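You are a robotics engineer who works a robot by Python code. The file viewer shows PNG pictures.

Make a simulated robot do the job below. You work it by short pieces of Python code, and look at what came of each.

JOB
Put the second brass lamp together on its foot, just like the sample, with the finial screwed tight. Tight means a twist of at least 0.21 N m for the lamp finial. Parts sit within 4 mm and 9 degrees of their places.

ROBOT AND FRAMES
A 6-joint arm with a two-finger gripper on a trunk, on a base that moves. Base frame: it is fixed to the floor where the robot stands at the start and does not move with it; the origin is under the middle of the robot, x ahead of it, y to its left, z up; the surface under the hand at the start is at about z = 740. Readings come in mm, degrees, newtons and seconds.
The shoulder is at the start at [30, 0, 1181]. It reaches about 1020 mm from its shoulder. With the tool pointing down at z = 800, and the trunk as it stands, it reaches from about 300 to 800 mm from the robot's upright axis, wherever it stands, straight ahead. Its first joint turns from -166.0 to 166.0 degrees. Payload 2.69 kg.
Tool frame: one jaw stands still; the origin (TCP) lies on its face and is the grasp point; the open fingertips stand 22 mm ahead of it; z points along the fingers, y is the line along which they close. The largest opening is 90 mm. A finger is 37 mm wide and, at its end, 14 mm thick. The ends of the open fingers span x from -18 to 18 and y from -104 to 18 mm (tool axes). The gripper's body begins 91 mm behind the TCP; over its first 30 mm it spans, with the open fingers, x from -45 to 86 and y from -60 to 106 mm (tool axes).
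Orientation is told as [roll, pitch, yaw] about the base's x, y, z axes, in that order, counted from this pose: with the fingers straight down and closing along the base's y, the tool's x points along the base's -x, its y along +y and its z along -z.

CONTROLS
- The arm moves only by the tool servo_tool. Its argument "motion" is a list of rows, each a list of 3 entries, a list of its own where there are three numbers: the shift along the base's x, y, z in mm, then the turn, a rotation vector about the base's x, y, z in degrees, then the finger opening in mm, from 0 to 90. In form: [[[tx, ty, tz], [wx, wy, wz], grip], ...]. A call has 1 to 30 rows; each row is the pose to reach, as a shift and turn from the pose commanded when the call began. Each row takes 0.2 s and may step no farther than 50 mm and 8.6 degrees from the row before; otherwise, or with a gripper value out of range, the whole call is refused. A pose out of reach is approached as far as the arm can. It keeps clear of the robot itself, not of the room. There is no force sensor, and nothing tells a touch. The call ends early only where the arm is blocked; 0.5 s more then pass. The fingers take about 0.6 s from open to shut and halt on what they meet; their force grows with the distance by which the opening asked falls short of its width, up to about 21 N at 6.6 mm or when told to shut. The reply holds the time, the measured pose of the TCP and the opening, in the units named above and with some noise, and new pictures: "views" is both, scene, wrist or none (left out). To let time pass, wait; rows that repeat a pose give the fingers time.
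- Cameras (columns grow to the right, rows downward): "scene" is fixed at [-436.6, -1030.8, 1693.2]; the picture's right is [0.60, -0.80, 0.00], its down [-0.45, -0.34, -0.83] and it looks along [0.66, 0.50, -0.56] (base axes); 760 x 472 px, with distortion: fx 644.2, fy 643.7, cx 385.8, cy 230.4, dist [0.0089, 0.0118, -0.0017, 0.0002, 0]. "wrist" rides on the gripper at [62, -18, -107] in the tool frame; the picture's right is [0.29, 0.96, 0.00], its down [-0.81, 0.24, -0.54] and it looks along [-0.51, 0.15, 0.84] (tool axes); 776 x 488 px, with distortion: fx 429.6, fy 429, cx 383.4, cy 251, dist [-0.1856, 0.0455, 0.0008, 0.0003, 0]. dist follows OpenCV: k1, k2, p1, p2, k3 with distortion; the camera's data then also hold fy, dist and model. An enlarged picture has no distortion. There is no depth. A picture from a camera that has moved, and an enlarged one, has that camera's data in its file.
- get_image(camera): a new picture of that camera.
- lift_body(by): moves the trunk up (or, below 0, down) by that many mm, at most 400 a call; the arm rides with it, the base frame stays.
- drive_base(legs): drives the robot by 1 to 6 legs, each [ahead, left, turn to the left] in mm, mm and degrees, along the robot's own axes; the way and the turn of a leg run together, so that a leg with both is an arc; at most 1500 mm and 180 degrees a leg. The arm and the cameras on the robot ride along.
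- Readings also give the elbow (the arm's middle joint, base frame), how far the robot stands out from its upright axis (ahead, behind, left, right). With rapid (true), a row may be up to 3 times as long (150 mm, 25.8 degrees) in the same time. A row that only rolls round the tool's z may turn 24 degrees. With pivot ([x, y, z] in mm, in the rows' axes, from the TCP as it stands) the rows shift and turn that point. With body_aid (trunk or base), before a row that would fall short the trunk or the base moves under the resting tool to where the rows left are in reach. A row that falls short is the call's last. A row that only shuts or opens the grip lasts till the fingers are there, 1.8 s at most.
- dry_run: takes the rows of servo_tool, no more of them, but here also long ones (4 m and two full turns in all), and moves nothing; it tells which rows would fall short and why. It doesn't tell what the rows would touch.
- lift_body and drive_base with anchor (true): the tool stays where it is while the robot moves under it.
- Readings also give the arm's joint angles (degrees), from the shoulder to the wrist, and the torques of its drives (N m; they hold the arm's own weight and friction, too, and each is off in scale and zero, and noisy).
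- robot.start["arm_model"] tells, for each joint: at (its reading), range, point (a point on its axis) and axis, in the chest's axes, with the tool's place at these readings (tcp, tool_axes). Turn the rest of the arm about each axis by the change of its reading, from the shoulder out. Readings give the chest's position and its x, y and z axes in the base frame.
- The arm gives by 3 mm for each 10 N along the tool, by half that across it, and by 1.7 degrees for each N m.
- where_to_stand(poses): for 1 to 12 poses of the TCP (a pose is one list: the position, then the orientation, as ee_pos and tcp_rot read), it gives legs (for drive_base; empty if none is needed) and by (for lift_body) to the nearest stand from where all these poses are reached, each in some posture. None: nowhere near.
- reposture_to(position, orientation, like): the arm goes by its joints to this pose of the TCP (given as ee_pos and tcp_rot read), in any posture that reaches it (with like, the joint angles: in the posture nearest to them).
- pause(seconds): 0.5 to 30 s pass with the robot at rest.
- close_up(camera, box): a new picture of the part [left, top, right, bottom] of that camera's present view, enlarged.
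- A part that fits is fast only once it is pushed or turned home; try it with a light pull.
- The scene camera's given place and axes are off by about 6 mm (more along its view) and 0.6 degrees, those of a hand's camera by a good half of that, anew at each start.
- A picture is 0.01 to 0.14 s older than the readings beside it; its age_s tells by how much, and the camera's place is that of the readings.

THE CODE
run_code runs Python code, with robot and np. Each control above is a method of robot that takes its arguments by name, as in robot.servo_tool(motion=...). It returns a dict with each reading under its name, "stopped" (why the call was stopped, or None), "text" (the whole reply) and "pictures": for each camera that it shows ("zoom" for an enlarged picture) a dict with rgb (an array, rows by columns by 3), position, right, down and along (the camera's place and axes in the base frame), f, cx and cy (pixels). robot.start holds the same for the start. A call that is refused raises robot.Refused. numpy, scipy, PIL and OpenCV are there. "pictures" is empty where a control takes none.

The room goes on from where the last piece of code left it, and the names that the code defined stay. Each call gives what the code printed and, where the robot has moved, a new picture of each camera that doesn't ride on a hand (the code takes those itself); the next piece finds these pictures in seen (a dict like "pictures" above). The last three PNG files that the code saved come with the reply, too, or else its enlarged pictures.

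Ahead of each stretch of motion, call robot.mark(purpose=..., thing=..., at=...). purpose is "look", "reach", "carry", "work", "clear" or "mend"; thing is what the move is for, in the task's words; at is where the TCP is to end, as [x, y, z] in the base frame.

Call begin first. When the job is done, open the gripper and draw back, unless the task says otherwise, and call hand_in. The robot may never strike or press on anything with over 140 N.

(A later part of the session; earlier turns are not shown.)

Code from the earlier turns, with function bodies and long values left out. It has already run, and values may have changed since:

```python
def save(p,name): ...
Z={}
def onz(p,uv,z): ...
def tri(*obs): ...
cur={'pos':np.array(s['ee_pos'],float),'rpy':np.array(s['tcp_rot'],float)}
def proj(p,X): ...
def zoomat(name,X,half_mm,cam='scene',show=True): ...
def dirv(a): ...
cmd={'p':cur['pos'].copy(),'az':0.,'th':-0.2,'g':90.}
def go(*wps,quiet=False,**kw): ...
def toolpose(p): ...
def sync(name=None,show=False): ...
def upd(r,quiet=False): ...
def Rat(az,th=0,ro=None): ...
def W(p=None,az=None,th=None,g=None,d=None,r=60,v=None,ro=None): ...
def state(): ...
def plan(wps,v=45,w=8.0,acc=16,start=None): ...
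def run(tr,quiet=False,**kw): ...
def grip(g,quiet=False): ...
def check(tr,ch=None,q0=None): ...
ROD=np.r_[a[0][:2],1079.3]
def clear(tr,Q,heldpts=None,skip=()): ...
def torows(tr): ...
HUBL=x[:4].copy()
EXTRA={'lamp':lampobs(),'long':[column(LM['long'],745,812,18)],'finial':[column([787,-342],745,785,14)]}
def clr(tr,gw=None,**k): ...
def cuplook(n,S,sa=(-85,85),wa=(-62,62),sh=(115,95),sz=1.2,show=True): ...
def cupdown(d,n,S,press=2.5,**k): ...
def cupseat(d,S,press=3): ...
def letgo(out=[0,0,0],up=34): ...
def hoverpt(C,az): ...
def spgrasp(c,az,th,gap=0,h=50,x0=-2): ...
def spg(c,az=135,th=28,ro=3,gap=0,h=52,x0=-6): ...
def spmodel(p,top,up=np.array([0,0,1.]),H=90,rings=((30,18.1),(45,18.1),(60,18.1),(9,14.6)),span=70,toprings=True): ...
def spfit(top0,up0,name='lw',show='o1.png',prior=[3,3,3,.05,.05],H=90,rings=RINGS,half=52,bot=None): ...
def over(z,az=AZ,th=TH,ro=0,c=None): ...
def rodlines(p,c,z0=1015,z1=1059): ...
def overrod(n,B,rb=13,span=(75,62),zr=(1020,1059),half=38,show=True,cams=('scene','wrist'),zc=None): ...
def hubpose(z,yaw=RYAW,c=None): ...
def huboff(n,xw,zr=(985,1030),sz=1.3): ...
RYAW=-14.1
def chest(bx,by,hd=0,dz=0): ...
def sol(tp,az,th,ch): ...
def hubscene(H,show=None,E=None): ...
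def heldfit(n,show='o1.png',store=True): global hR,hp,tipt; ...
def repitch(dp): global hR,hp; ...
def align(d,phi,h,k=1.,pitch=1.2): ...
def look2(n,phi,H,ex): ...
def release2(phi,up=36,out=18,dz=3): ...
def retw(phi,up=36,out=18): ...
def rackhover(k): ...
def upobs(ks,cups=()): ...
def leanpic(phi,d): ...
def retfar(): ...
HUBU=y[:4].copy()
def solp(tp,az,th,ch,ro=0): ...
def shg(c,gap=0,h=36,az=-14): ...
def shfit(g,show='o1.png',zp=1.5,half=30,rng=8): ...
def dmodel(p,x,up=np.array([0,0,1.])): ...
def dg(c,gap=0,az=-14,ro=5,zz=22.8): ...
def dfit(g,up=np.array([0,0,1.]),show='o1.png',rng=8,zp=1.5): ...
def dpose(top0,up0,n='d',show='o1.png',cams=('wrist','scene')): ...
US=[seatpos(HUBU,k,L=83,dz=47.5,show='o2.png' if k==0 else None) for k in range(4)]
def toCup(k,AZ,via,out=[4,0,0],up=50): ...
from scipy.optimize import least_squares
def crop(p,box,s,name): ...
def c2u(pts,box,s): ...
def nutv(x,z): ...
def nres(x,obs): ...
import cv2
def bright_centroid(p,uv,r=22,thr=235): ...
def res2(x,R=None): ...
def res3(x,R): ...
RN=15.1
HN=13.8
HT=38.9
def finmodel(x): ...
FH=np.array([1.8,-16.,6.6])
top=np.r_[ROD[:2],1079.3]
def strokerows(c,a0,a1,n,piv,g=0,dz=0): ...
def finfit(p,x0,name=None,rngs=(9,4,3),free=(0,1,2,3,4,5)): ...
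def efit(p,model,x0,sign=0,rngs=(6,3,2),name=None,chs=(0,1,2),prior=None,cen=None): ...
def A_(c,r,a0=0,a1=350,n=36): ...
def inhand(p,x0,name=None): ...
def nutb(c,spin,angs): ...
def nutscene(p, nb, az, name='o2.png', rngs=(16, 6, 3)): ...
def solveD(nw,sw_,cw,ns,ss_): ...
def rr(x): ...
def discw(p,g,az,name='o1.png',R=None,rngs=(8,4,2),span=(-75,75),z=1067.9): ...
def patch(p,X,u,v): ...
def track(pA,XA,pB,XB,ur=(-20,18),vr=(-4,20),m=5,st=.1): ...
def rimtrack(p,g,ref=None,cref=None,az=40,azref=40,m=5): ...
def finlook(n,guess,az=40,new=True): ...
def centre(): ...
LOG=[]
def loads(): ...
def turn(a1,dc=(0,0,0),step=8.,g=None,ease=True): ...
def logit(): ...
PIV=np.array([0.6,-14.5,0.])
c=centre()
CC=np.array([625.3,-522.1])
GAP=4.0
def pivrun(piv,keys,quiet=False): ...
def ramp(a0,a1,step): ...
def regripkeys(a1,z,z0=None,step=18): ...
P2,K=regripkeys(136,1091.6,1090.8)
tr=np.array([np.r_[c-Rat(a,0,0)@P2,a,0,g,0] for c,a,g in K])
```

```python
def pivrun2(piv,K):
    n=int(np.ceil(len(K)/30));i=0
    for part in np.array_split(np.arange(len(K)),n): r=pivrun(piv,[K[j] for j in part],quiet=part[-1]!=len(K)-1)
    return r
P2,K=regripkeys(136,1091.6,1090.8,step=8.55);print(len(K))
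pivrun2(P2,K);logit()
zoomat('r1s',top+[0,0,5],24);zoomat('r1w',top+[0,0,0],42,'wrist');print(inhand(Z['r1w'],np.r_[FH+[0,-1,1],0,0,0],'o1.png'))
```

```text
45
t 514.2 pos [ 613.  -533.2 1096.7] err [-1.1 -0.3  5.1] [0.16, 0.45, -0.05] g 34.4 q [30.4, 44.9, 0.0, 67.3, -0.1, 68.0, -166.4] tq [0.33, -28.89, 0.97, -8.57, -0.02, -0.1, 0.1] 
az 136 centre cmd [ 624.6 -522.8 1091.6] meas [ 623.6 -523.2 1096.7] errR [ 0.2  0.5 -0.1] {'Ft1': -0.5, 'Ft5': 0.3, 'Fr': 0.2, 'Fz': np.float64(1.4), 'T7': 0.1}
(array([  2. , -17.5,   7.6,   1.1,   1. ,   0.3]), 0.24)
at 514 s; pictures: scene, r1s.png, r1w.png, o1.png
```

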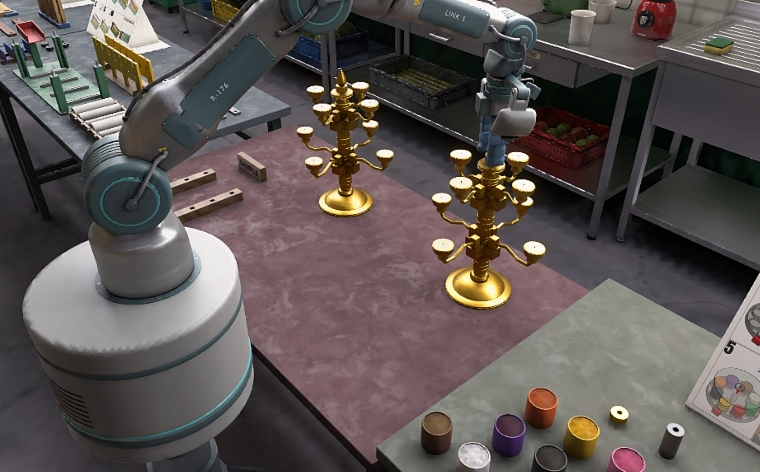

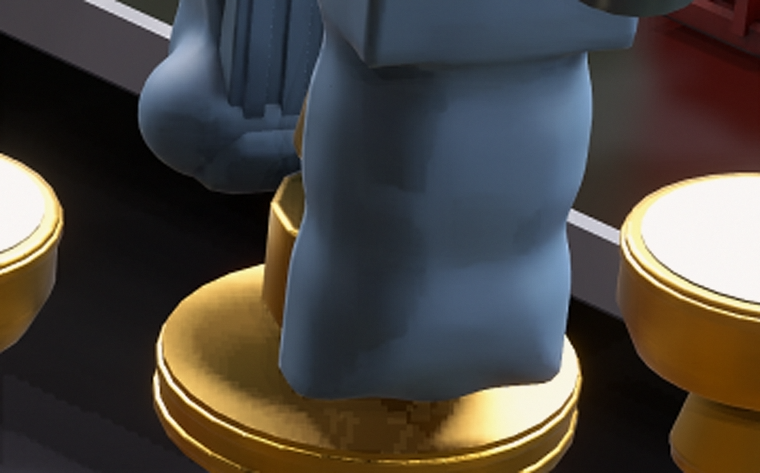

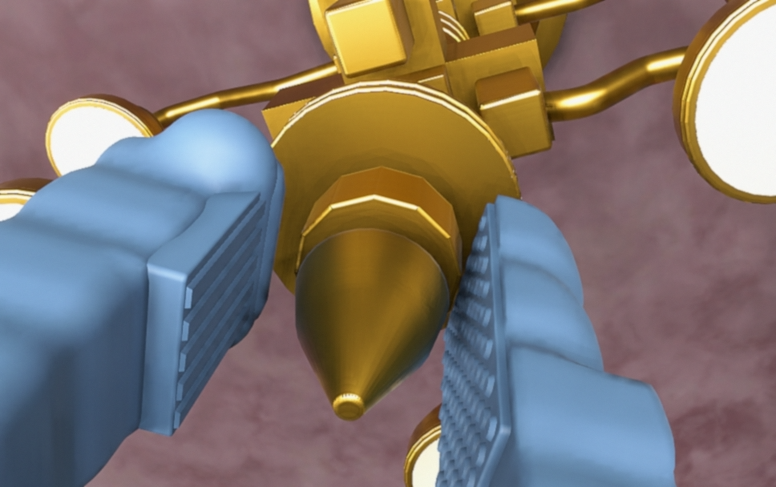

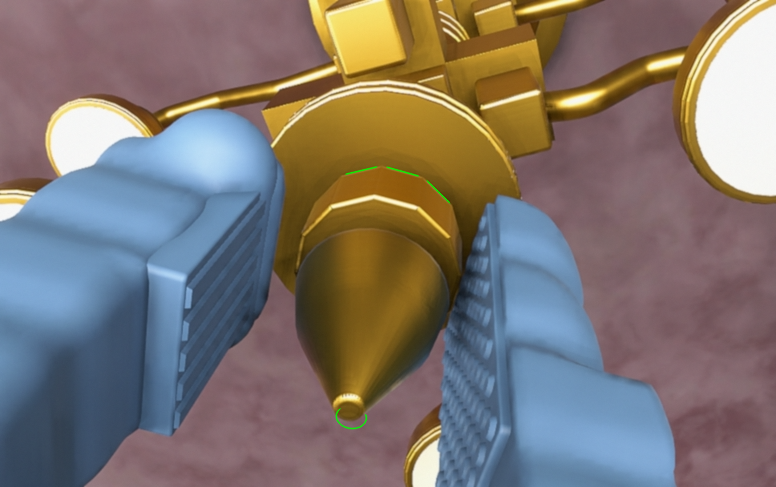

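```python
def inhand2(p,x0,name=None,tipuv=None):
    Pp,Rr=toolpose(p)
    m=lambda y:[Pp+l@Rr.T for l in finmodel([y[0],y[1],y[2],y[3],y[4],y[5]])[5:]]
    y,r=efit(p,m,x0,sign=[0,0,0,0],rngs=(5,3,2),name=name,prior=lambda y:[(y[3]-.2)*3,(y[4]+.2)*3]);return y,r
def inhand3(p,vtx,tip,z=None):
    """from the nut's lower middle corner and the tip, upright"""
    Pp,Rr=toolpose(p)
    f=lambda y:(proj(p,Pp+np.array([y+[RN*np.cos(np.radians(15)),-RN*np.sin(np.radians(15)),HN],y+[0,0,-HT]])@Rr.T)-np.array([vtx,tip])).ravel()
    s=least_squares(f,FH);return s.x,np.round(s.fun,1)
print(inhand3(Z['r1w'],(384,166),(348,406)),inhand3(Z['t3w'],(384,161),(352,405)))
for k in ('r1w','t3w','k4w'):
    print(k,finfit(Z[k],np.r_[FH+([-1,-1.5,1.5] if k=='r1w' else 0),0,0,0],k+'o.png',rngs=(5,3,2)))
```

```text
(array([  1.4, -17.4,   9.7]), array([-0.8, -0.1,  0.6,  0.1])) (array([  1.1, -15.9,   8. ]), array([ 0.3,  0. , -0.2, -0. ]))
r1w (array([  2.7, -17.5,   6.1,   0.4,   0.2,   0.3]), np.float64(0.5292117820544877))
t3w (array([  0.6, -16. ,   9.7,   0.3,   0.7,  -0.3]), np.float64(0.1700919123169759))
k4w (array([ -1.2, -16. ,  13.3,   0.8,   4. ,  -0.2]), np.float64(0.37882350609022813))
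at 514 s; pictures: r1wo.png, t3wo.png, k4wo.png
```

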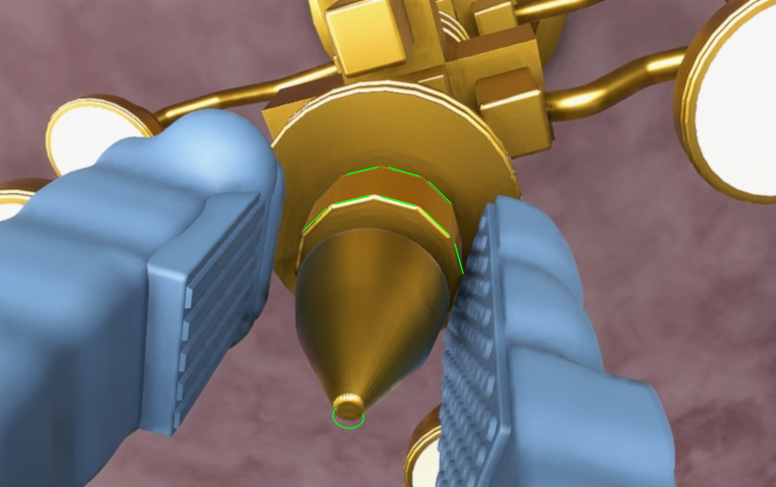

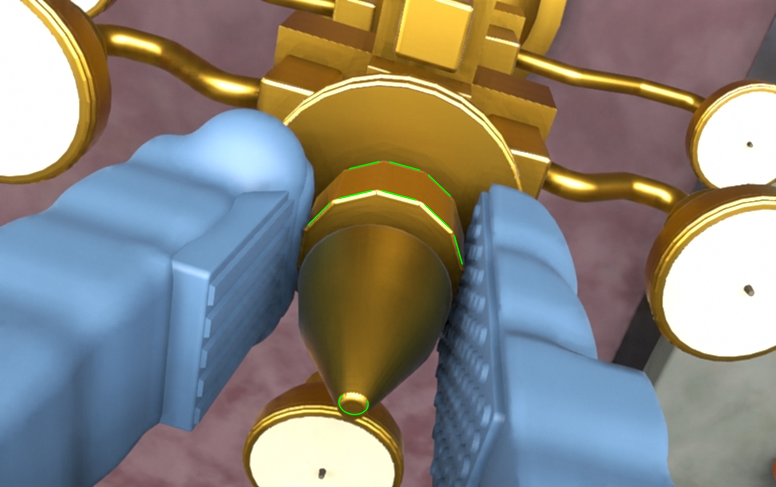

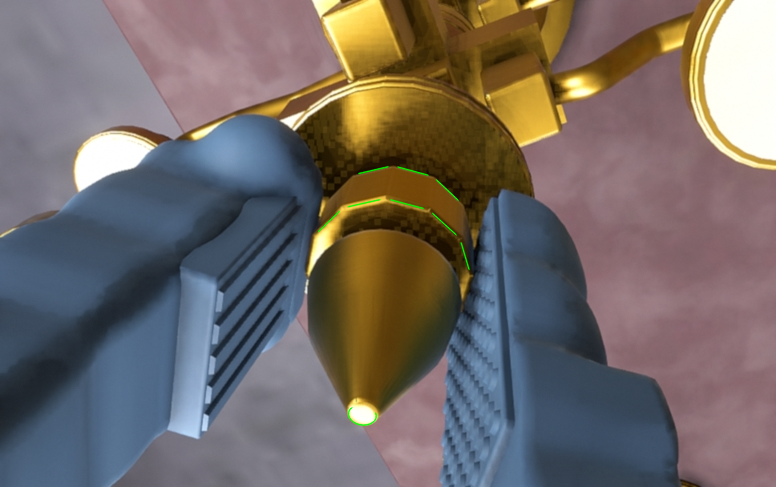

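```python
robot.mark(purpose='work',thing='finial',at=(np.r_[CC,1094]-Rat(-194,0,0)@PIV).tolist())
def stroke(a1,z0,z1,closing=True,step=8.55,mid=True):
    a0=cmd['az'];K=[(np.r_[CC,z0],a0,31),(np.r_[CC,z0],a0,0)] if closing else []
    A=ramp(a0,a1,step);K+=[(np.r_[CC,z0+(z1-z0)*(a-a0)/(a1-a0)],a,0) for a in A]
    n=int(np.ceil(len(K)/30))
    for part in np.array_split(np.arange(len(K)),n):
        pivrun(PIV,[K[j] for j in part]);logit();L=LOG[-1]['L']
        assert abs(L['T7'])<.45 and np.hypot(L['Ft5'],L['Fr'])<9 and abs(L['Fz'])<15
stroke(-194,1090.9,1089.6)
zoomat('t4s',top+[0,0,5],24);zoomat('t4w',top+[0,0,0],42,'wrist')
```

```text
t 519.3 pos [ 631.2 -511.6 1095.7] err [-0.8 -2.4  5.4] [0.01, -0.35, 0.12] g 28.6 q [28.1, 45.3, 0.0, 66.7, 0.3, 67.3, -3.5] tq [-1.16, -27.34, 1.18, -7.9, 0.16, 0.13, 0.13] 
az -24.8 centre cmd [ 625.3 -522.1 1090.3] meas [ 624.6 -524.5 1095.6] errR [ 0.  -0.4  0.1] {'Ft1': 1.7, 'Ft5': 1.1, 'Fr': -0.7, 'Fz': np.float64(3.6), 'T7': 0.13}
t 523.9 pos [ 619.3 -536.8 1096.7] err [-2.  -0.7  7.1] [-0.22, 0.33, 0.05] g 28.6 q [30.3, 46.3, 0.0, 64.9, -0.3, 68.9, 163.9] tq [0.51, -27.54, 0.8, -7.52, -0.08, -0.4, 0.14] 
az -194.0 centre cmd [ 625.3 -522.1 1089.6] meas [ 623.3 -522.8 1096.6] errR [-0.2  0.3  0.1] {'Ft1': -0.7, 'Ft5': 0.1, 'Fr': 1.4, 'Fz': np.float64(3.3), 'T7': 0.14}
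at 524 s; pictures: scene, t4s.png, t4w.png
```

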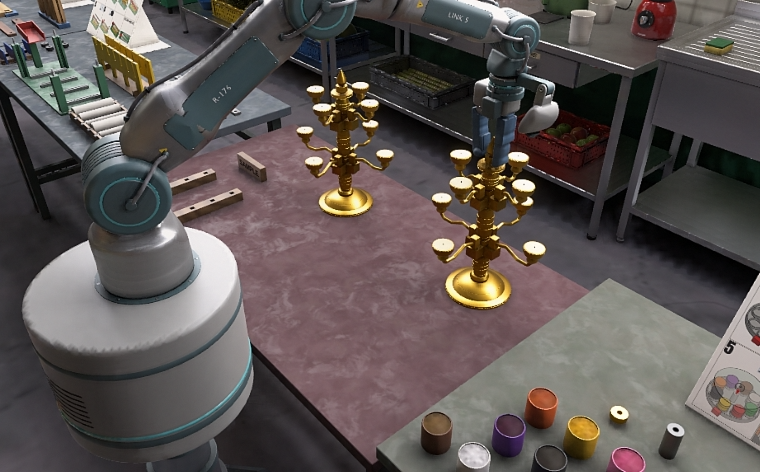

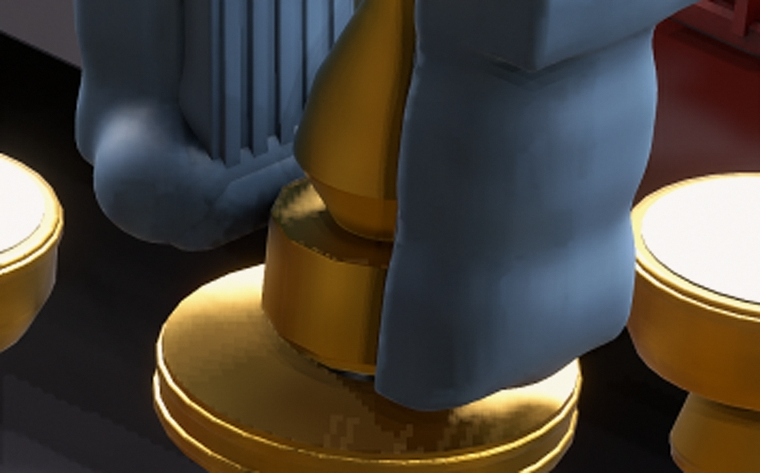

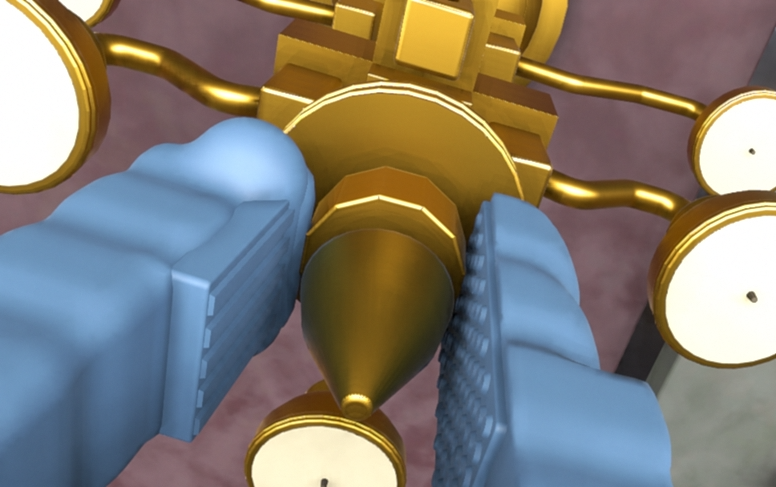

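```python
zoomat('L1',np.r_[ROD[:2],990],135);zoomat('L2',np.r_[ROD[:2],850],135);sync('wfull',True)
print(RYAW,HUBL,HUBU,US)
```

```text
-14.1 [ 623.6 -524.8  849.3  -12.8] [ 623.2 -524.8  975.8  -13.9] [array([ 703.8, -544.6, 1024.8]), array([ 642.1, -443.8, 1024.4]), array([ 542.7, -504.4, 1023.8]), array([ 604.7, -606. , 1023.3])]
at 524 s; pictures: L1.png, L2.png, wfull.png
```

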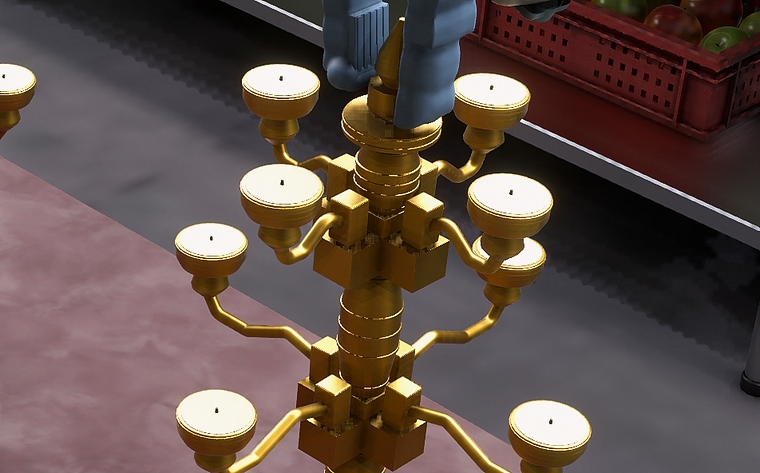

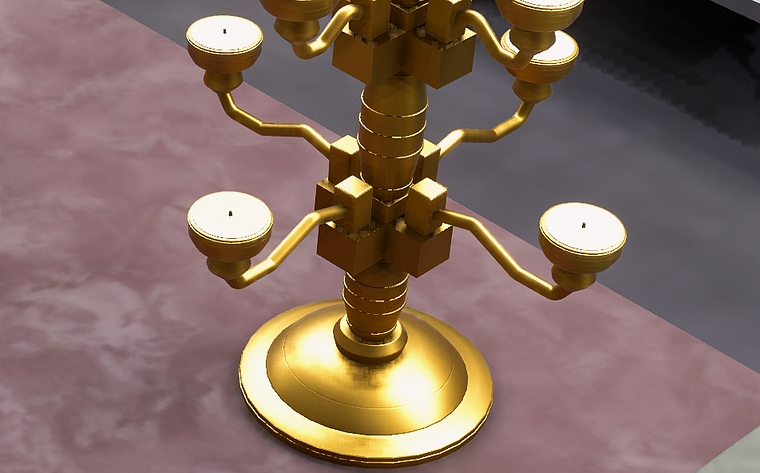

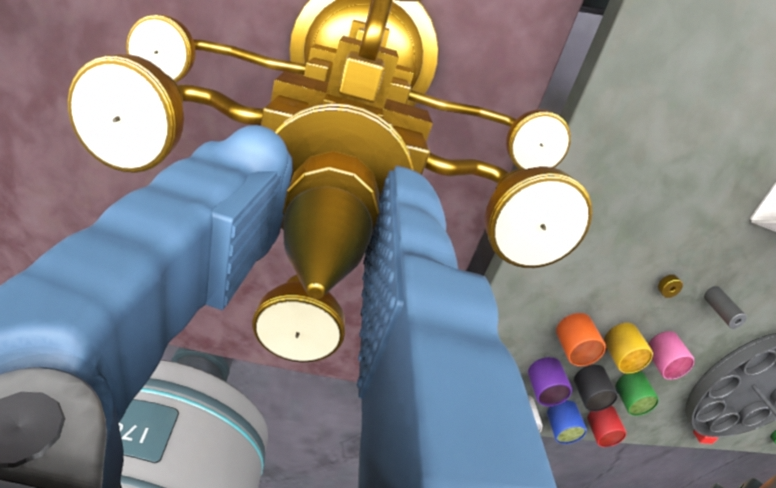

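```python
def dark(p,uv,r=6):
    im=p['rgb'].astype(float).sum(2);x0,y0=int(round(uv[0]))-r,int(round(uv[1]))-r;s=im[y0:y0+2*r+1,x0:x0+2*r+1];w=np.clip(np.median(s)-s-120,0,None)
    yy,xx=np.mgrid[:2*r+1,:2*r+1];return np.array([(w*xx).sum()/w.sum()+x0,(w*yy).sum()/w.sum()+y0])
p=Z['L1'];w=Z['wfull']
ob={'UL':((282,77),(117,119)),'UR':((511,192),(543,227)),'UN':((282,183),(297,334)),'LL':((212,238),(156,51)),'LR':((550,419),(541,145))}
X={}
for k,(a,b) in ob.items():
    X[k],e=tri((p,dark(p,a)),(w,dark(w,b,4)));print(k,X[k],np.round(e,1))
for t in 'UL':
    v=X[t+'L']-X[t+'R'];print(t,'yaw',np.degrees(np.arctan2(v[1],v[0]))-90,'half',np.linalg.norm(v[:2])/2,'mid',(X[t+'L']+X[t+'R'])/2)
# scene only, at a common height
for t,z,L in (('U',1059.5,{'L':(282,77),'R':(511,192),'N':(282,183),'F':(492,87)}),('L',933,{'L':(212,238),'R':(550,419),'N':(217,410)})):
    P={k:onz(p,dark(p,v),z) for k,v in L.items()};print(t,{k:np.round(v[:2],1) for k,v in P.items()})
    v=P['L']-P['R'];print(' LR',np.degrees(np.arctan2(v[1],v[0]))-90,np.linalg.norm(v)/2)
    if 'F' in P: v=P['F']-P['N'];print(' FN',np.degrees(np.arctan2(v[1],v[0])),np.linalg.norm(v)/2)
    else: v=(P['L']+P['R'])/2-P['N'];print(' N',np.degrees(np.arctan2(v[1],v[0])),np.linalg.norm(v))
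for t,z,L in (('U',1059.5,((117,119),(543,227))),('L',933,((156,51),(541,145)))):
    a,b=[onz(w,dark(w,u,4),z) for u in L];v=a-b;print('wrist',t,np.degrees(np.arctan2(v[1],v[0]))-90,np.linalg.norm(v)/2)
```

```text
UL [ 645.5 -440.  1056. ] [1.3 1.3]
UR [ 605.2 -605.9 1055.3] [1.2 1.2]
UN [ 541.7 -501.9 1055.8] [1.4 1.4]
LL [ 652.4 -395.6  928. ] [1.6 1.6]
LR [ 598.6 -650.6  927.1] [1.5 1.5]
U yaw -13.644832859222035 half 85.36488288790221 mid [ 625.3 -522.9 1055.6]
L yaw -11.90773613282083 half 130.28094452250994 mid [ 625.5 -523.1  927.5]
U {'L': array([ 638.4, -445. ]), 'R': array([ 599.2, -609.6]), 'N': array([ 535.5, -506.7]), 'F': array([ 700.8, -547.4])}
 LR -13.418394914561716 84.64641969850337
 FN -13.851098018512607 85.11945385082872
L {'L': array([ 644.5, -401.7]), 'R': array([ 591.7, -654.7]), 'N': array([ 491.2, -501.4])}
 LR -11.796049197764006 129.1867920350039
 N -11.938521834247986 129.76707634755806
wrist U -13.539052587466614 83.32330530931422
wrist L -11.891360444074024 127.89867315708713
at 524 s; pictures: none, as the robot has not moved
```

```python
zoomat('F1',np.r_[ROD[:2],752],62,show=False);zoomat('F2',[733.3,-44.1,752],62,show=False);zoomat('F3',np.r_[ROD[:2],745]+np.r_[dirv(-14)*30][:3],110,'wrist',show=False)
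crop(Z['F1'],(40,40,720,472),2,'c1.png');crop(Z['F2'],(40,40,720,472),2,'c2.png');save(Z['F3'],'o1.png')
```

```text
at 524 s; pictures: c1.png, c2.png, o1.png
```

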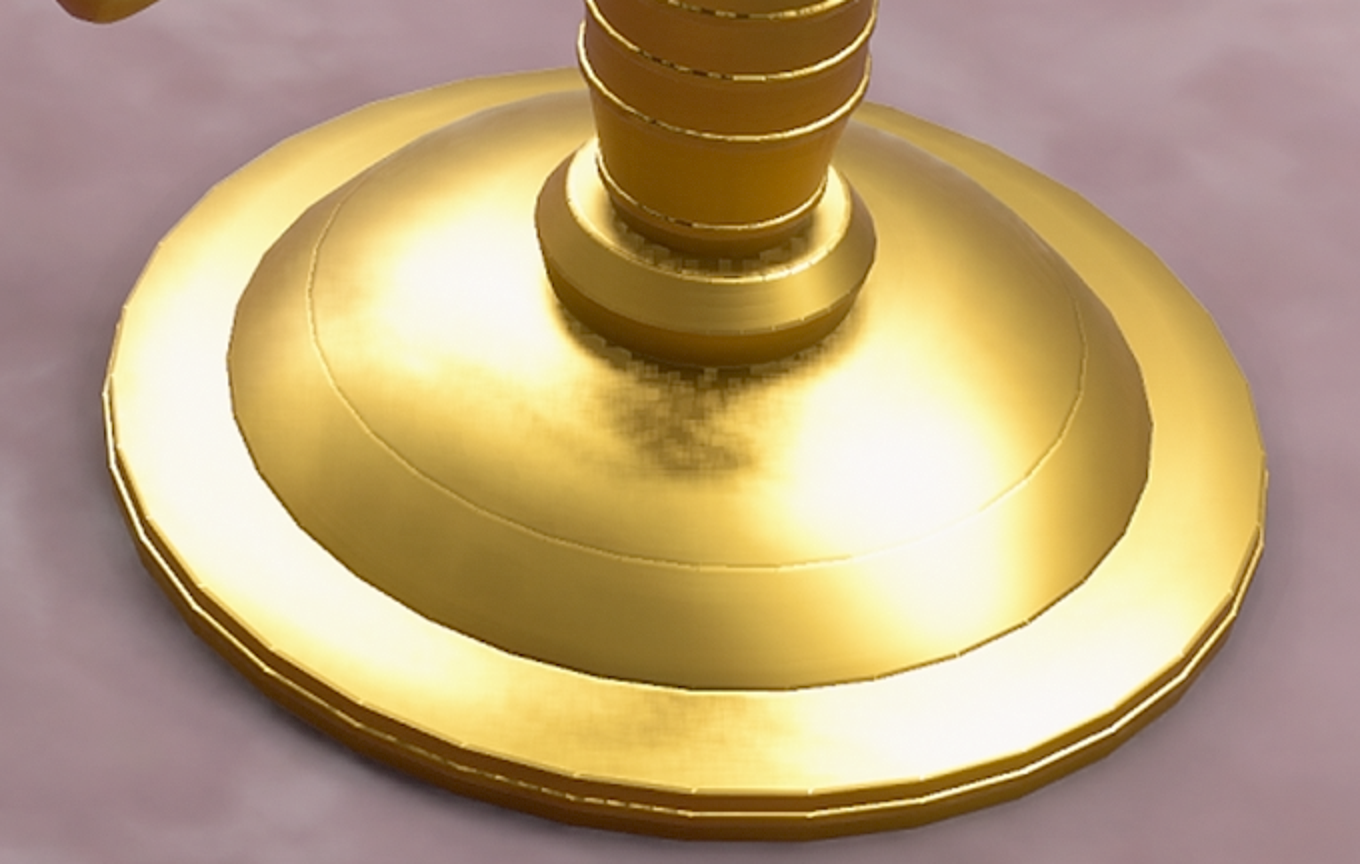

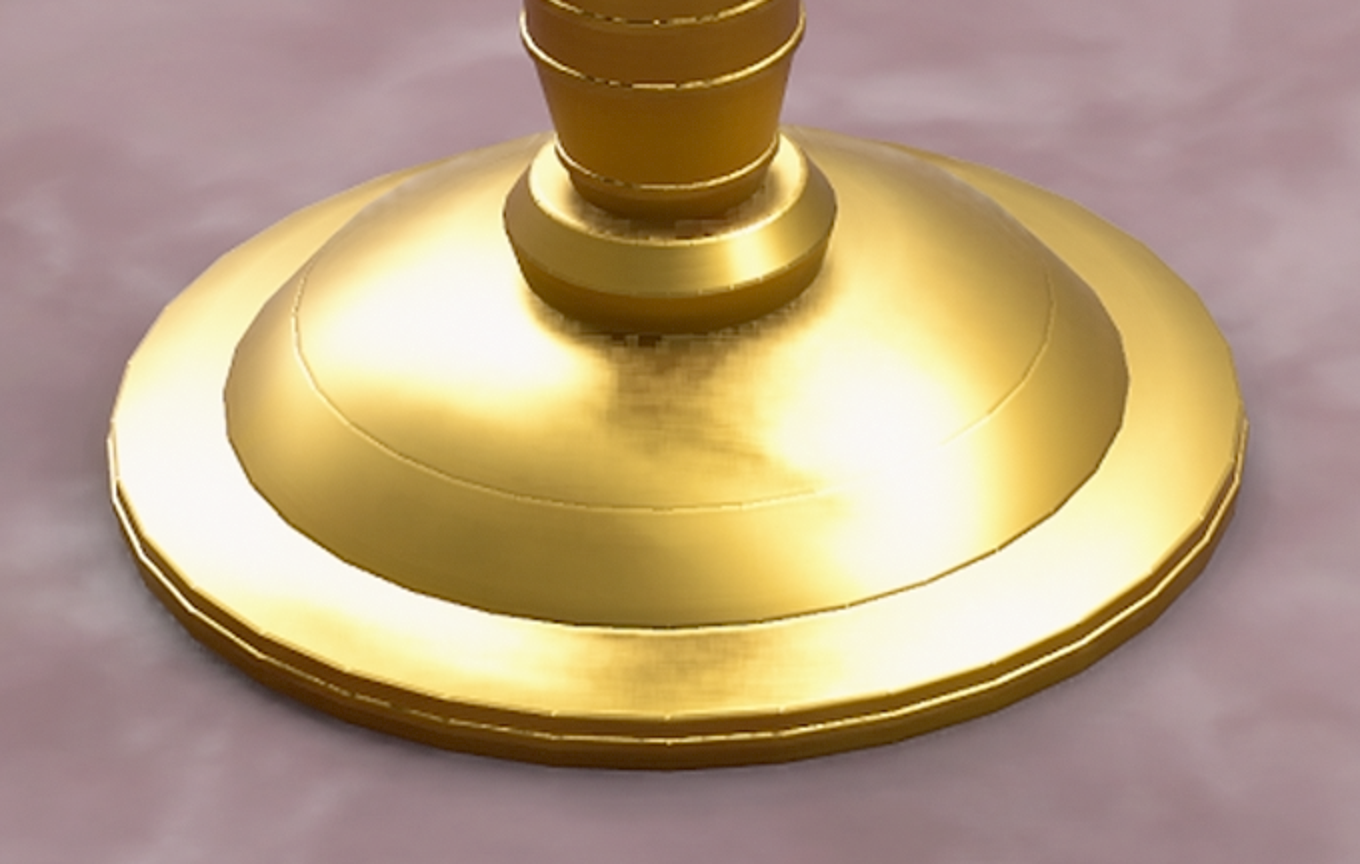

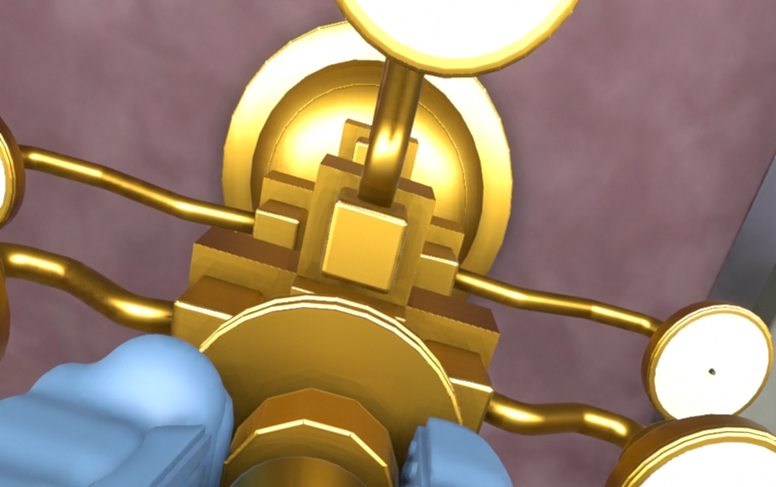

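```python
def footfit(p,pts,idx,c,a0,extra):
    u=c2u(pts,(40,40),2);e=c2u(extra,(40,40),2);z=746.5
    P=np.array([onz(p,q,z) for q in u])[:,:2];E=np.array([onz(p,q,z) for q in e])[:,:2]
    def f(x):
        a=np.radians(x[3]+x[4]*np.array(idx));return np.r_[(np.c_[x[0]+x[2]*np.cos(a),x[1]+x[2]*np.sin(a)]-P).ravel(),np.linalg.norm(E-x[:2],axis=1)-x[2]]
    s=least_squares(f,[c[0],c[1],74,a0,11.25]);print(s.x,np.round(np.abs(s.fun).max(),2))
    s=least_squares(lambda x:f(np.r_[x,11.25]),s.x[:4]);print(s.x,np.round(np.abs(s.fun).max(),2),'phase',s.x[3]%11.25);return s.x
a=footfit(Z['F1'],[(205,587),(272,652),(468,747),(580,777),(696,792),(812,792),(924,778),(1025,749),(1112,708),(1184,657),(1232,595)],[-5,-4,-2,-1,0,1,2,3,4,5,6],ROD,205,[(110,390),(1266,480),(213,188),(1078,192)])
b=footfit(Z['F2'],[(350,672),(447,700),(556,716),(668,719),(780,713),(893,694),(997,664),(1083,620)],[-3,-2,-1,0,1,2,3,4],[733,-44],218,[(114,425),(1243,410),(232,250),(1125,235)])
zoomat('S1',[733.3,-44.1,975],150)
```

```text
[ 626.8 -524.3   74.9  210.4   11.2] 0.54
[ 626.6 -524.4   74.8  210.3] 0.55 phase 7.830705698687609
[735.2 -42.9  74.6 218.2  11.3] 0.57
[735.2 -42.8  74.7 218.2] 0.62 phase 4.481428670408775
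at 524 s; pictures: S1.png
```

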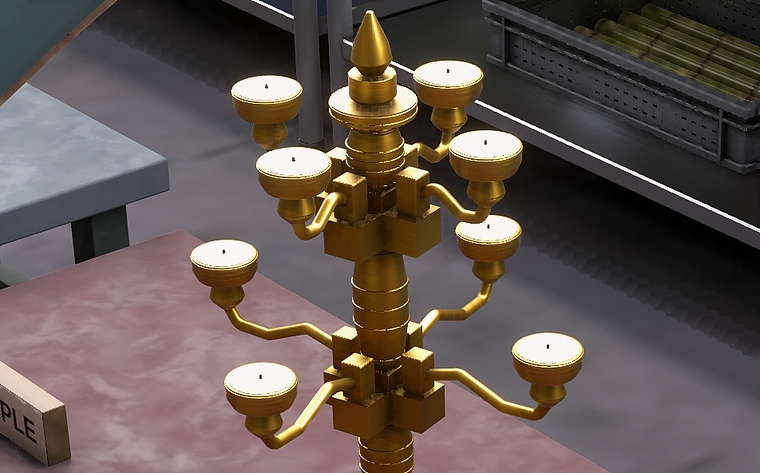

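```python
p=Z['S1']
for t,z,L in (('U',1056.5,{'L':(266,86),'R':(485,143),'N':(293,159),'F':(448,71)}),('L',929,{'L':(224,251),'R':(548,346),'N':(261,376),'F':(488,227)})):
    P={k:onz(p,dark(p,v,5),z) for k,v in L.items()};print(t,np.mean(list(P.values()),0))
    v=P['L']-P['R'];print(' LR',np.degrees(np.arctan2(v[1],v[0]))-90,np.linalg.norm(v)/2)
    v=P['F']-P['N'];print(' FN',np.degrees(np.arctan2(v[1],v[0])),np.linalg.norm(v)/2)
print('my foot yaw',7.83-22.5)
```

```text
U [ 735.5  -41.4 1056.5]
 LR 4.446963090061175 82.84633190579167
 FN 4.228714180651224 83.16711746819325
L [737.3 -40.2 929. ]
 LR 4.369975824610563 128.00537396681136
 FN 4.214761406646591 128.23270147854487
my foot yaw -14.67
at 524 s; pictures: none, as the robot has not moved
```

```python
FY=-14.8
pL=np.r_[ROD[:2],0]+100*dirv(78.1)+[0,0,885];zoomat('AL',pL,55)
pN=np.r_[ROD[:2],0]+100*dirv(168.1)+[0,0,885];zoomat('AN',pN,55)
def onplane(p,uv,a):
    o=np.array(p['position']);X=onz(p,uv,880);d=X-o;n=dirv(a+90);t=((np.r_[ROD[:2],0]-o)@n)/(d@n);X=o+t*d
    return np.round([(X-np.r_[ROD[:2],0])@dirv(a),X[2]],1)
print([ (len(l[0]),l[1]) for l in EXTRA['lamp']])
```

```text
[(30, 12), (30, 10), (30, 8), (30, 23), (30, 12), (30, 10), (30, 8), (30, 23), (30, 12), (30, 10), (30, 8), (30, 23), (30, 12), (30, 10), (30, 8), (30, 23)]
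at 524 s; pictures: AL.png, AN.png
```

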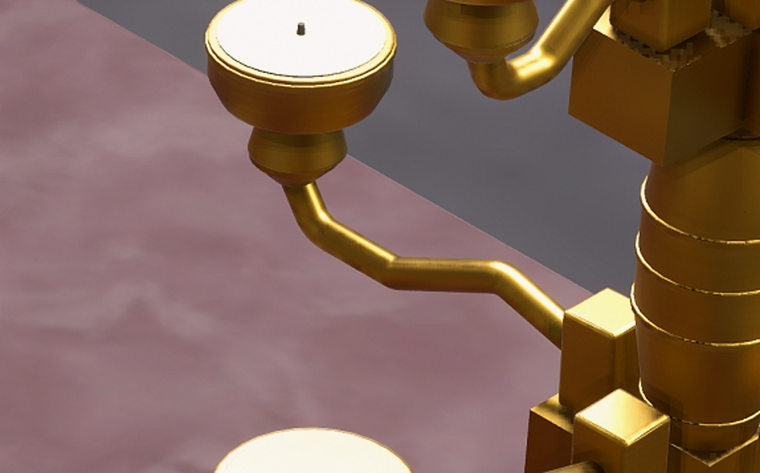

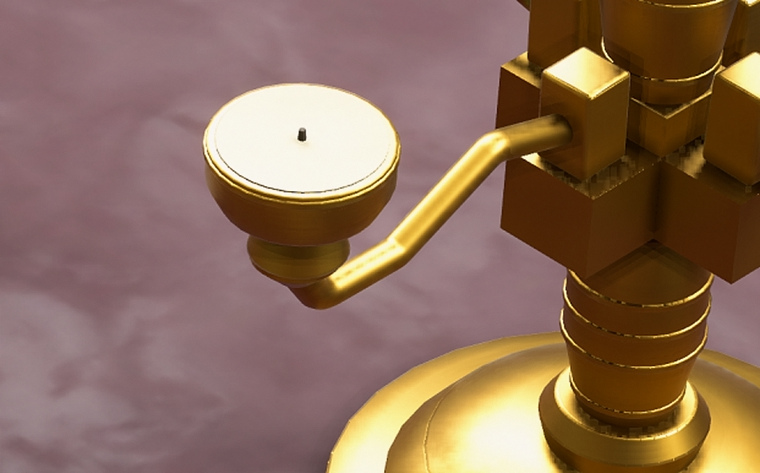

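```python
for uv in [(560,328),(497,277),(395,273),(320,230),(298,188),(297,152),(301,33),(600,310)]: print(uv,onplane(Z['AL'],uv,78.1))
for uv in [(560,130),(495,145),(397,252),(320,293),(299,250),(302,139)]: print(uv,onplane(Z['AN'],uv,168.1))
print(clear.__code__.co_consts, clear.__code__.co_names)
```

```text
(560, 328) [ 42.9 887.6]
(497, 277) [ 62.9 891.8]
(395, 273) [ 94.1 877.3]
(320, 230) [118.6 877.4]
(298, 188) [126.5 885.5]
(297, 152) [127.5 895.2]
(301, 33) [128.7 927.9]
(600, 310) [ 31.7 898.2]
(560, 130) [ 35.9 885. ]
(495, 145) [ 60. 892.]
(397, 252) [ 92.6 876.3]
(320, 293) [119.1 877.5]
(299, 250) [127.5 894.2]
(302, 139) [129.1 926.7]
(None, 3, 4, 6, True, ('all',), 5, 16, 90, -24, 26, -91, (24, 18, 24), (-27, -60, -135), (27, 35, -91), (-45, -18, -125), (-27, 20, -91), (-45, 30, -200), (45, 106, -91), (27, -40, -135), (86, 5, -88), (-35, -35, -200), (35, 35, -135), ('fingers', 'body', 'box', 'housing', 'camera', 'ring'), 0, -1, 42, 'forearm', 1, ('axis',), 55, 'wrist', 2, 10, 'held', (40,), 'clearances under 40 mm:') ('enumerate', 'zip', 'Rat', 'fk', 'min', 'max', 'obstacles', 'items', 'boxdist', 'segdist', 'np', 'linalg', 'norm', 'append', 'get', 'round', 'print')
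at 524 s; pictures: none, as the robot has not moved
```

```python
EXTRA['fin']=[(np.array([np.r_[ROD[:2],z] for z in np.linspace(1075,1114,12)]),15.2)]
R0_=np.r_[ROD[:2],0];AL=78.1;FW=dirv(AL-90)
SP=np.array([-16+.0,-8,9.5]);azp,thp=-13.,42.
ER=np.array([-1.,-2,4])
Pc=R0_+107*dirv(AL)+[0,0,877.3]-12*FW-Rat(azp,thp,0)@SP-ER   # touching
Ph=Pc-9*FW
zt=Rat(azp,thp,0)[:,2];Ry=Rat(cmd['az'],0,0)[:,1];Rx=Rat(cmd['az'],0,0)[:,0]
s0=state();s0[5]=40
wps=[W(d=4*Ry+[0,0,3],r=2,v=5),W(d=-40*Rx+[0,0,30],r=20,v=20),W(p=[525,-410,1140],az=-80,g=20,r=70),W(p=Ph-70*FW+[0,0,120],az=azp,th=25,g=0,r=70),W(p=Ph-35*FW+[0,0,22],th=thp,r=20,v=30),W(p=Ph,v=12)]
tr=plan(wps,start=s0);print(len(tr),Pc);Q=clr(tr,gw=20);print(np.round(Q[-1]));print(np.round(tr[:,:6]))
clr(tr[8:-3],gw=20)
print(robot.dry_run(motion=torows(tr[1::2]))['text'])
```

```text
33 [ 619.4 -403.5  869.7]
rows 33 err 0.0 min [  19.6   24.5    0.    64.4  -11.2    5.5 -176.7] max [ 31.1  51.7   0.  123.4 168.   68.5 163.7] step [  1.1   5.3   0.    3.8 126.7  10.3 131.4]
clearances under 40 mm: {('rod', 'fingers'): (-6, 0), ('up', 'fingers'): (24, 0), ('disc', 'fingers'): (0, 0), ('short', 'fingers'): (1, 0), ('fin', 'fingers'): (-15, 1), ('lamp', 'fingers'): (-6, 32), ('lamp', 'body'): (36, 32)}
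[  22.   52.    0.  116.  168.   30. -176.]
[[ 619. -540. 1093. -194.    0.   40.]
 [ 606. -536. 1104. -194.    0.   40.]
 [ 589. -532. 1116. -194.    0.   40.]
 [ 579. -524. 1123. -188.    0.   39.]
 [ 575. -516. 1125. -180.    0.   38.]
 [ 571. -507. 1126. -172.    0.   36.]
 [ 567. -499. 1127. -164.    0.   35.]
 [ 563. -491. 1128. -157.    0.   33.]
 [ 559. -482. 1130. -149.    0.   32.]
 [ 555. -474. 1131. -141.    0.   31.]
 [ 551. -466. 1132. -133.    0.   29.]
 [ 547. -457. 1133. -125.    0.   28.]
 [ 543. -449. 1134. -117.    0.   26.]
 [ 539. -441. 1136. -109.    0.   25.]
 [ 535. -432. 1137. -101.    0.   24.]
 [ 531. -424. 1138.  -93.    0.   22.]
 [ 528. -416. 1137.  -85.    0.   21.]
 [ 527. -410. 1130.  -77.    2.   19.]
 [ 528. -407. 1117.  -70.    4.   17.]
 [ 530. -404. 1100.  -62.    7.   15.]
 [ 531. -401. 1084.  -55.    9.   13.]
 [ 533. -399. 1067.  -47.   12.   10.]
 [ 535. -396. 1050.  -40.   15.    8.]
 [ 537. -394. 1034.  -33.   18.    6.]
 [ 539. -391. 1017.  -25.   20.    4.]
 [ 542. -389.  997.  -18.   24.    2.]
 [ 550. -389.  969.  -14.   29.    0.]
 [ 560. -391.  939.  -13.   34.    0.]
 [ 570. -393.  911.  -13.   39.    0.]
 [ 582. -396.  890.  -13.   42.    0.]
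 [ 593. -398.  881.  -13.   42.    0.]
 [ 603. -400.  875.  -13.   42.    0.]
 [ 611. -402.  870.  -13.   42.    0.]]
rows 22 err 0.0 min [  19.6   24.5    0.    83.9  -11.2    5.5 -176.7] max [ 28.6  47.4   0.  123.4 167.7  63.  120.1] step [  1.1   5.3   0.    3.1 126.7  10.3 131.4]
clearances under 40 mm: {('fin', 'fingers'): (38, 0), ('up', 'fingers'): (34, 14), ('lamp', 'fingers'): (13, 21)}
would fall short: row 14, 15, 16 (row 14: the arm can't take that pose from this posture; short by 47.0 mm and 11.0 degrees; another posture of the arm reaches the last pose; with body_aid the robot looks for a place from which the rows are in reach)
at 524 s; pictures: scene
```

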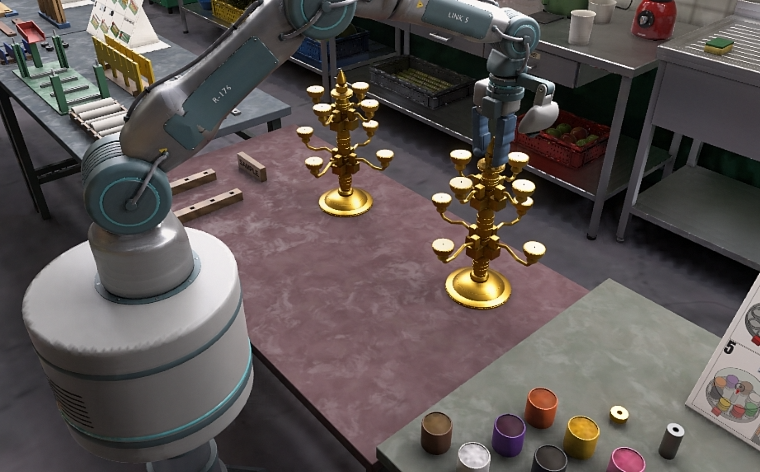

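```python
def pokepath(AL,azp,thp,mid,azm,gap=9):
    FW=dirv(AL-90);Pc=R0_+107*dirv(AL)+[0,0,877.3]-12*FW-Rat(azp,thp,0)@SP-ER;Ph=Pc-gap*FW
    return FW,Pc,Ph,[W(p=mid,az=azm,g=25,r=60),W(p=Ph-62*FW+8*dirv(AL)+[0,0,120],az=azp,th=30,g=0,r=70),W(p=Ph-35*FW+[0,0,22],th=thp,r=20,v=30),W(p=Ph,v=12)]
for nm,AL,azp,ex,mid,azm in (('far',-11.9,-102,40,[712,-450,1100],-140),('near',168.1,78,-40,[490,-580,1130],0)):
    FW,Pc,Ph,w=pokepath(AL,azp,42,mid,azm)
    wps=[W(d=4*Ry+[0,0,3],r=2,v=5),W(d=ex*Rx+[0,0,26],r=20,v=20)]+w
    tr=plan(wps,start=s0);print(nm,len(tr),Pc);Q=clr(tr,gw=20);print(np.round(Q[-1]))
    check(tr[3:-3]);clear(tr[3:-3],Q[3:-3])
    print(robot.dry_run(motion=torows(tr[1::2]))['text'])
```

```text
far 23 [ 743.8 -516.7  869.7]
rows 23 err 0.0 min [  9.5  47.3   0.   21.6 -44.2  68.8  99.5] max [ 30.3  89.7   0.   63.8  -0.1  87.3 164.2] step [1.7 4.5 0.  7.3 5.8 4.4 6.4]
clearances under 40 mm: {('rod', 'fingers'): (-6, 0), ('up', 'fingers'): (11, 11), ('disc', 'fingers'): (0, 0), ('short', 'fingers'): (1, 0), ('fin', 'fingers'): (-15, 1), ('lamp', 'fingers'): (-2, 22), ('lamp', 'body'): (32, 22)}
[ 12.  90.   0.  22. -44.  74. 105.]
rows 17 err 0.0 min [  9.5  53.9   0.   22.6 -43.6  75.2  99.5] max [ 28.5  86.4   0.   47.9  -0.1  87.3 159.8] step [1.7 4.5 0.  6.1 5.8 4.3 6.4]
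clearances under 40 mm: {('rod', 'fingers'): (17, 0), ('up', 'fingers'): (13, 8), ('disc', 'fingers'): (21, 1), ('short', 'fingers'): (28, 0), ('fin', 'fingers'): (3, 0), ('lamp', 'fingers'): (15, 16)}
every row is in reach
near 44 [ 506.3 -528.4  869.7]
rows 44 err 0.0 min [  30.4   32.4    0.    64.5   -0.1   52.4 -146. ] max [ 50.7  67.9   0.   90.6  34.2  76.9 163.7] step [ 1.4  5.2  0.   4.4  4.2  4.8 11.5]
clearances under 40 mm: {('rod', 'fingers'): (-6, 0), ('up', 'fingers'): (24, 0), ('disc', 'fingers'): (0, 0), ('short', 'fingers'): (1, 0), ('fin', 'fingers'): (-15, 1), ('lamp', 'fingers'): (-7, 43), ('lamp', 'body'): (31, 42)}
[  48.   68.    0.   70.   34.   73. -146.]
rows 38 err 0.0 min [  31.6   32.4    0.    66.5   -0.1   52.4 -144.7] max [ 50.7  67.6   0.   90.6  32.3  76.9 155.4] step [ 1.4  5.2  0.   4.4  4.2  4.8 11.5]
clearances under 40 mm: {('rod', 'fingers'): (21, 0), ('up', 'fingers'): (37, 1), ('disc', 'fingers'): (26, 0), ('short', 'fingers'): (32, 0), ('fin', 'fingers'): (5, 0), ('lamp', 'fingers'): (12, 37)}
every row is in reach
at 524 s; pictures: scene
```

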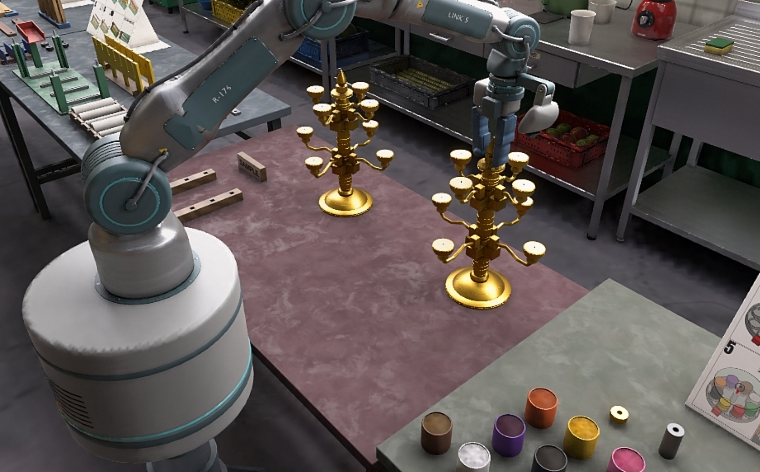

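```python
AL=168.1;azp=78.
FW,Pc,Ph,w=pokepath(AL,azp,42,[490,-580,1128],-10,gap=13)
wps=[W(d=4*Ry+[0,0,3],r=2,v=5),W(d=-50*Rx+[0,0,28],r=14,v=20)]+w
tr=plan(wps,start=s0,w=8.2);Q=clr(tr,gw=20);clear(tr[4:-4],Q[4:-4]);print(len(tr))
robot.mark(purpose='reach',thing='near arm of the lower tier',at=(Pc+ER).tolist())
grip(40,True);run(tr);sync('pk0',True)
zoomat('AN2',pN,70);zoomat('L3',np.r_[ROD[:2],960],150)
```

```text
rows 44 err 0.0 min [  30.4   32.3    0.    64.5   -0.1   50.5 -145.9] max [ 51.   68.3   0.   91.6  34.   77.4 163.7] step [ 1.4  5.2  0.   4.6  4.1  4.9 11.8]
clearances under 40 mm: {('rod', 'fingers'): (-6, 0), ('up', 'fingers'): (24, 0), ('disc', 'fingers'): (0, 0), ('short', 'fingers'): (1, 0), ('fin', 'fingers'): (-15, 1), ('lamp', 'fingers'): (-3, 43), ('lamp', 'body'): (30, 43)}
clearances under 40 mm: {('rod', 'fingers'): (31, 0), ('up', 'fingers'): (39, 1), ('disc', 'fingers'): (30, 0), ('short', 'fingers'): (39, 0), ('fin', 'fingers'): (17, 0), ('lamp', 'fingers'): (26, 35)}
44
t 529.7 pos [ 504.3 -572.1 1131. ] err [-1.8 -2.4  4.4] [-0.09, -0.44, 0.08] g 28.2 q [38.7, 32.8, 0.0, 83.7, 0.2, 62.8, 7.5] tq [-0.44, -24.9, 0.82, -8.43, -0.15, -0.05, 0.07] 
t 534.5 pos [ 502.8 -542.8  874.7] err [-0.8 -1.6  5.1] [0.29, 0.26, 0.23] g 0.1 q [48.9, 67.4, 0.0, 70.1, 33.7, 74.4, -145.8] tq [0.83, -30.85, 1.12, -6.54, 0.67, 0.84, 0.04]
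at 534 s; pictures: scene, pk0.png, AN2.png, L3.png
```

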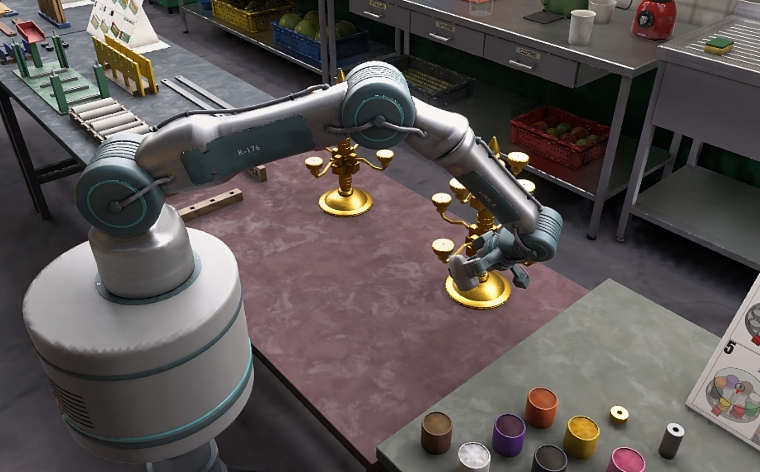

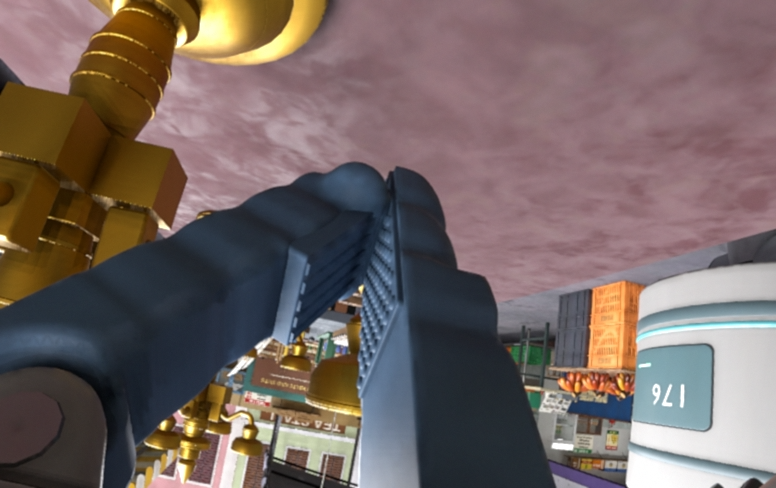

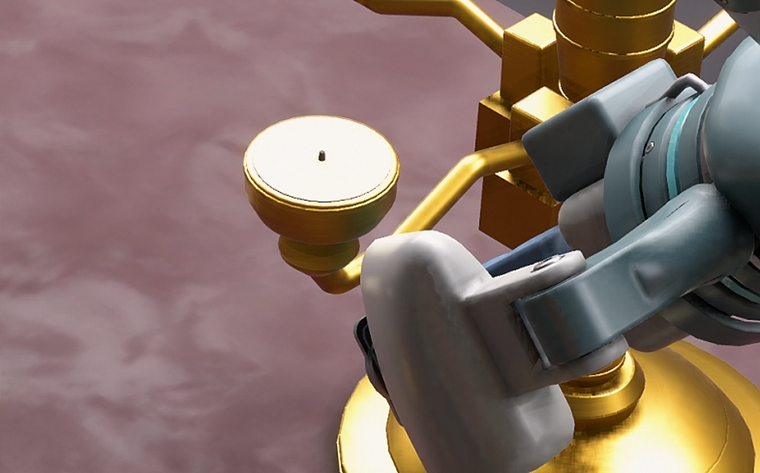

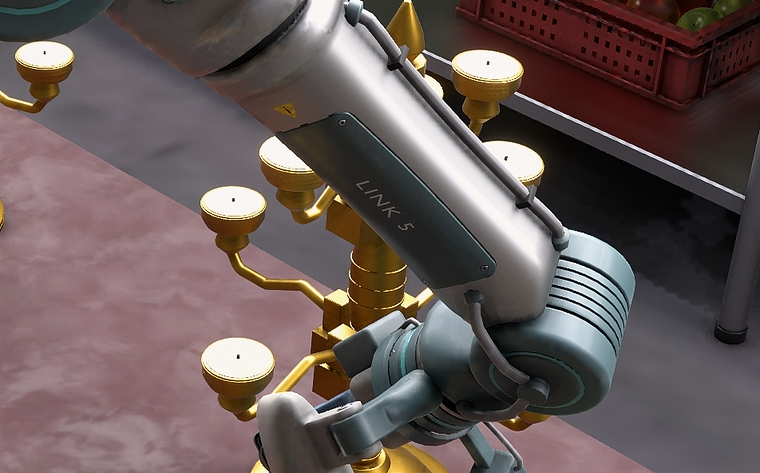

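```python
def wick(n,a,r=128.5,z=927.5,show=False):
    X=R0_+r*dirv(a)+[0,0,z];p=zoomat(n,X+[0,0,-8],40,show=show) or Z[n];p=Z[n]
    im=p['rgb'].astype(float).sum(2);wh=cv2.morphologyEx((im>690).astype(np.uint8),cv2.MORPH_CLOSE,np.ones((25,25),np.uint8))
    nl,lab,st,ce=cv2.connectedComponentsWithStats(wh);u0=proj(p,X[None])[0]
    k=min([i for i in range(1,nl) if st[i,4]>3000],key=lambda i:np.linalg.norm(ce[i]-u0));u=dark(p,ce[k]+[0,-4],16)
    return onz(p,u,z)
def tier(show=False):
    o={k:wick('wk'+k,a,show=show) for k,a in (('N',167),('L',77))}
    return o
T0=tier();print(T0)
def report(T):
    for k,a in (('N',168.1),('L',78.1)):
        dv=T[k]-T0[k];print(k,'cw',round(dv@dirv(a-90),2),'radial',round(dv@dirv(a),2),'yaw',round(-11.9-np.degrees(dv@dirv(a-90)/128.5),2))
robot.mark(purpose='work',thing='near arm of the lower tier',at=(cur['pos']+20*FW).tolist())
go(W(d=9*FW,r=2,v=6),W(d=8*FW,v=2.5));report(tier());zoomat('AN2',pN,70)
```

```text
{'N': array([ 497.9, -497.7,  927.5]), 'L': array([ 652.4, -397.4,  927.5])}
t 535.8 pos [ 507.6 -525.4  874.2] err [ 0.5 -0.9  4.5] [0.4, 0.27, 0.19] g 0.1 q [47.6, 66.2, 0.0, 73.0, 34.7, 72.4, -146.1] tq [0.57, -31.01, 0.38, -6.43, 0.63, 0.97, 0.14] 
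code300:3: RuntimeWarning: invalid value encountered in scalar divide
  yy,xx=np.mgrid[:2*r+1,:2*r+1];return np.array([(w*xx).sum()/w.sum()+x0,(w*yy).sum()/w.sum()+y0])
N cw nan radial nan yaw nan
L cw 0.0 radial 0.0 yaw -11.9
at 536 s; pictures: scene, AN2.png
```

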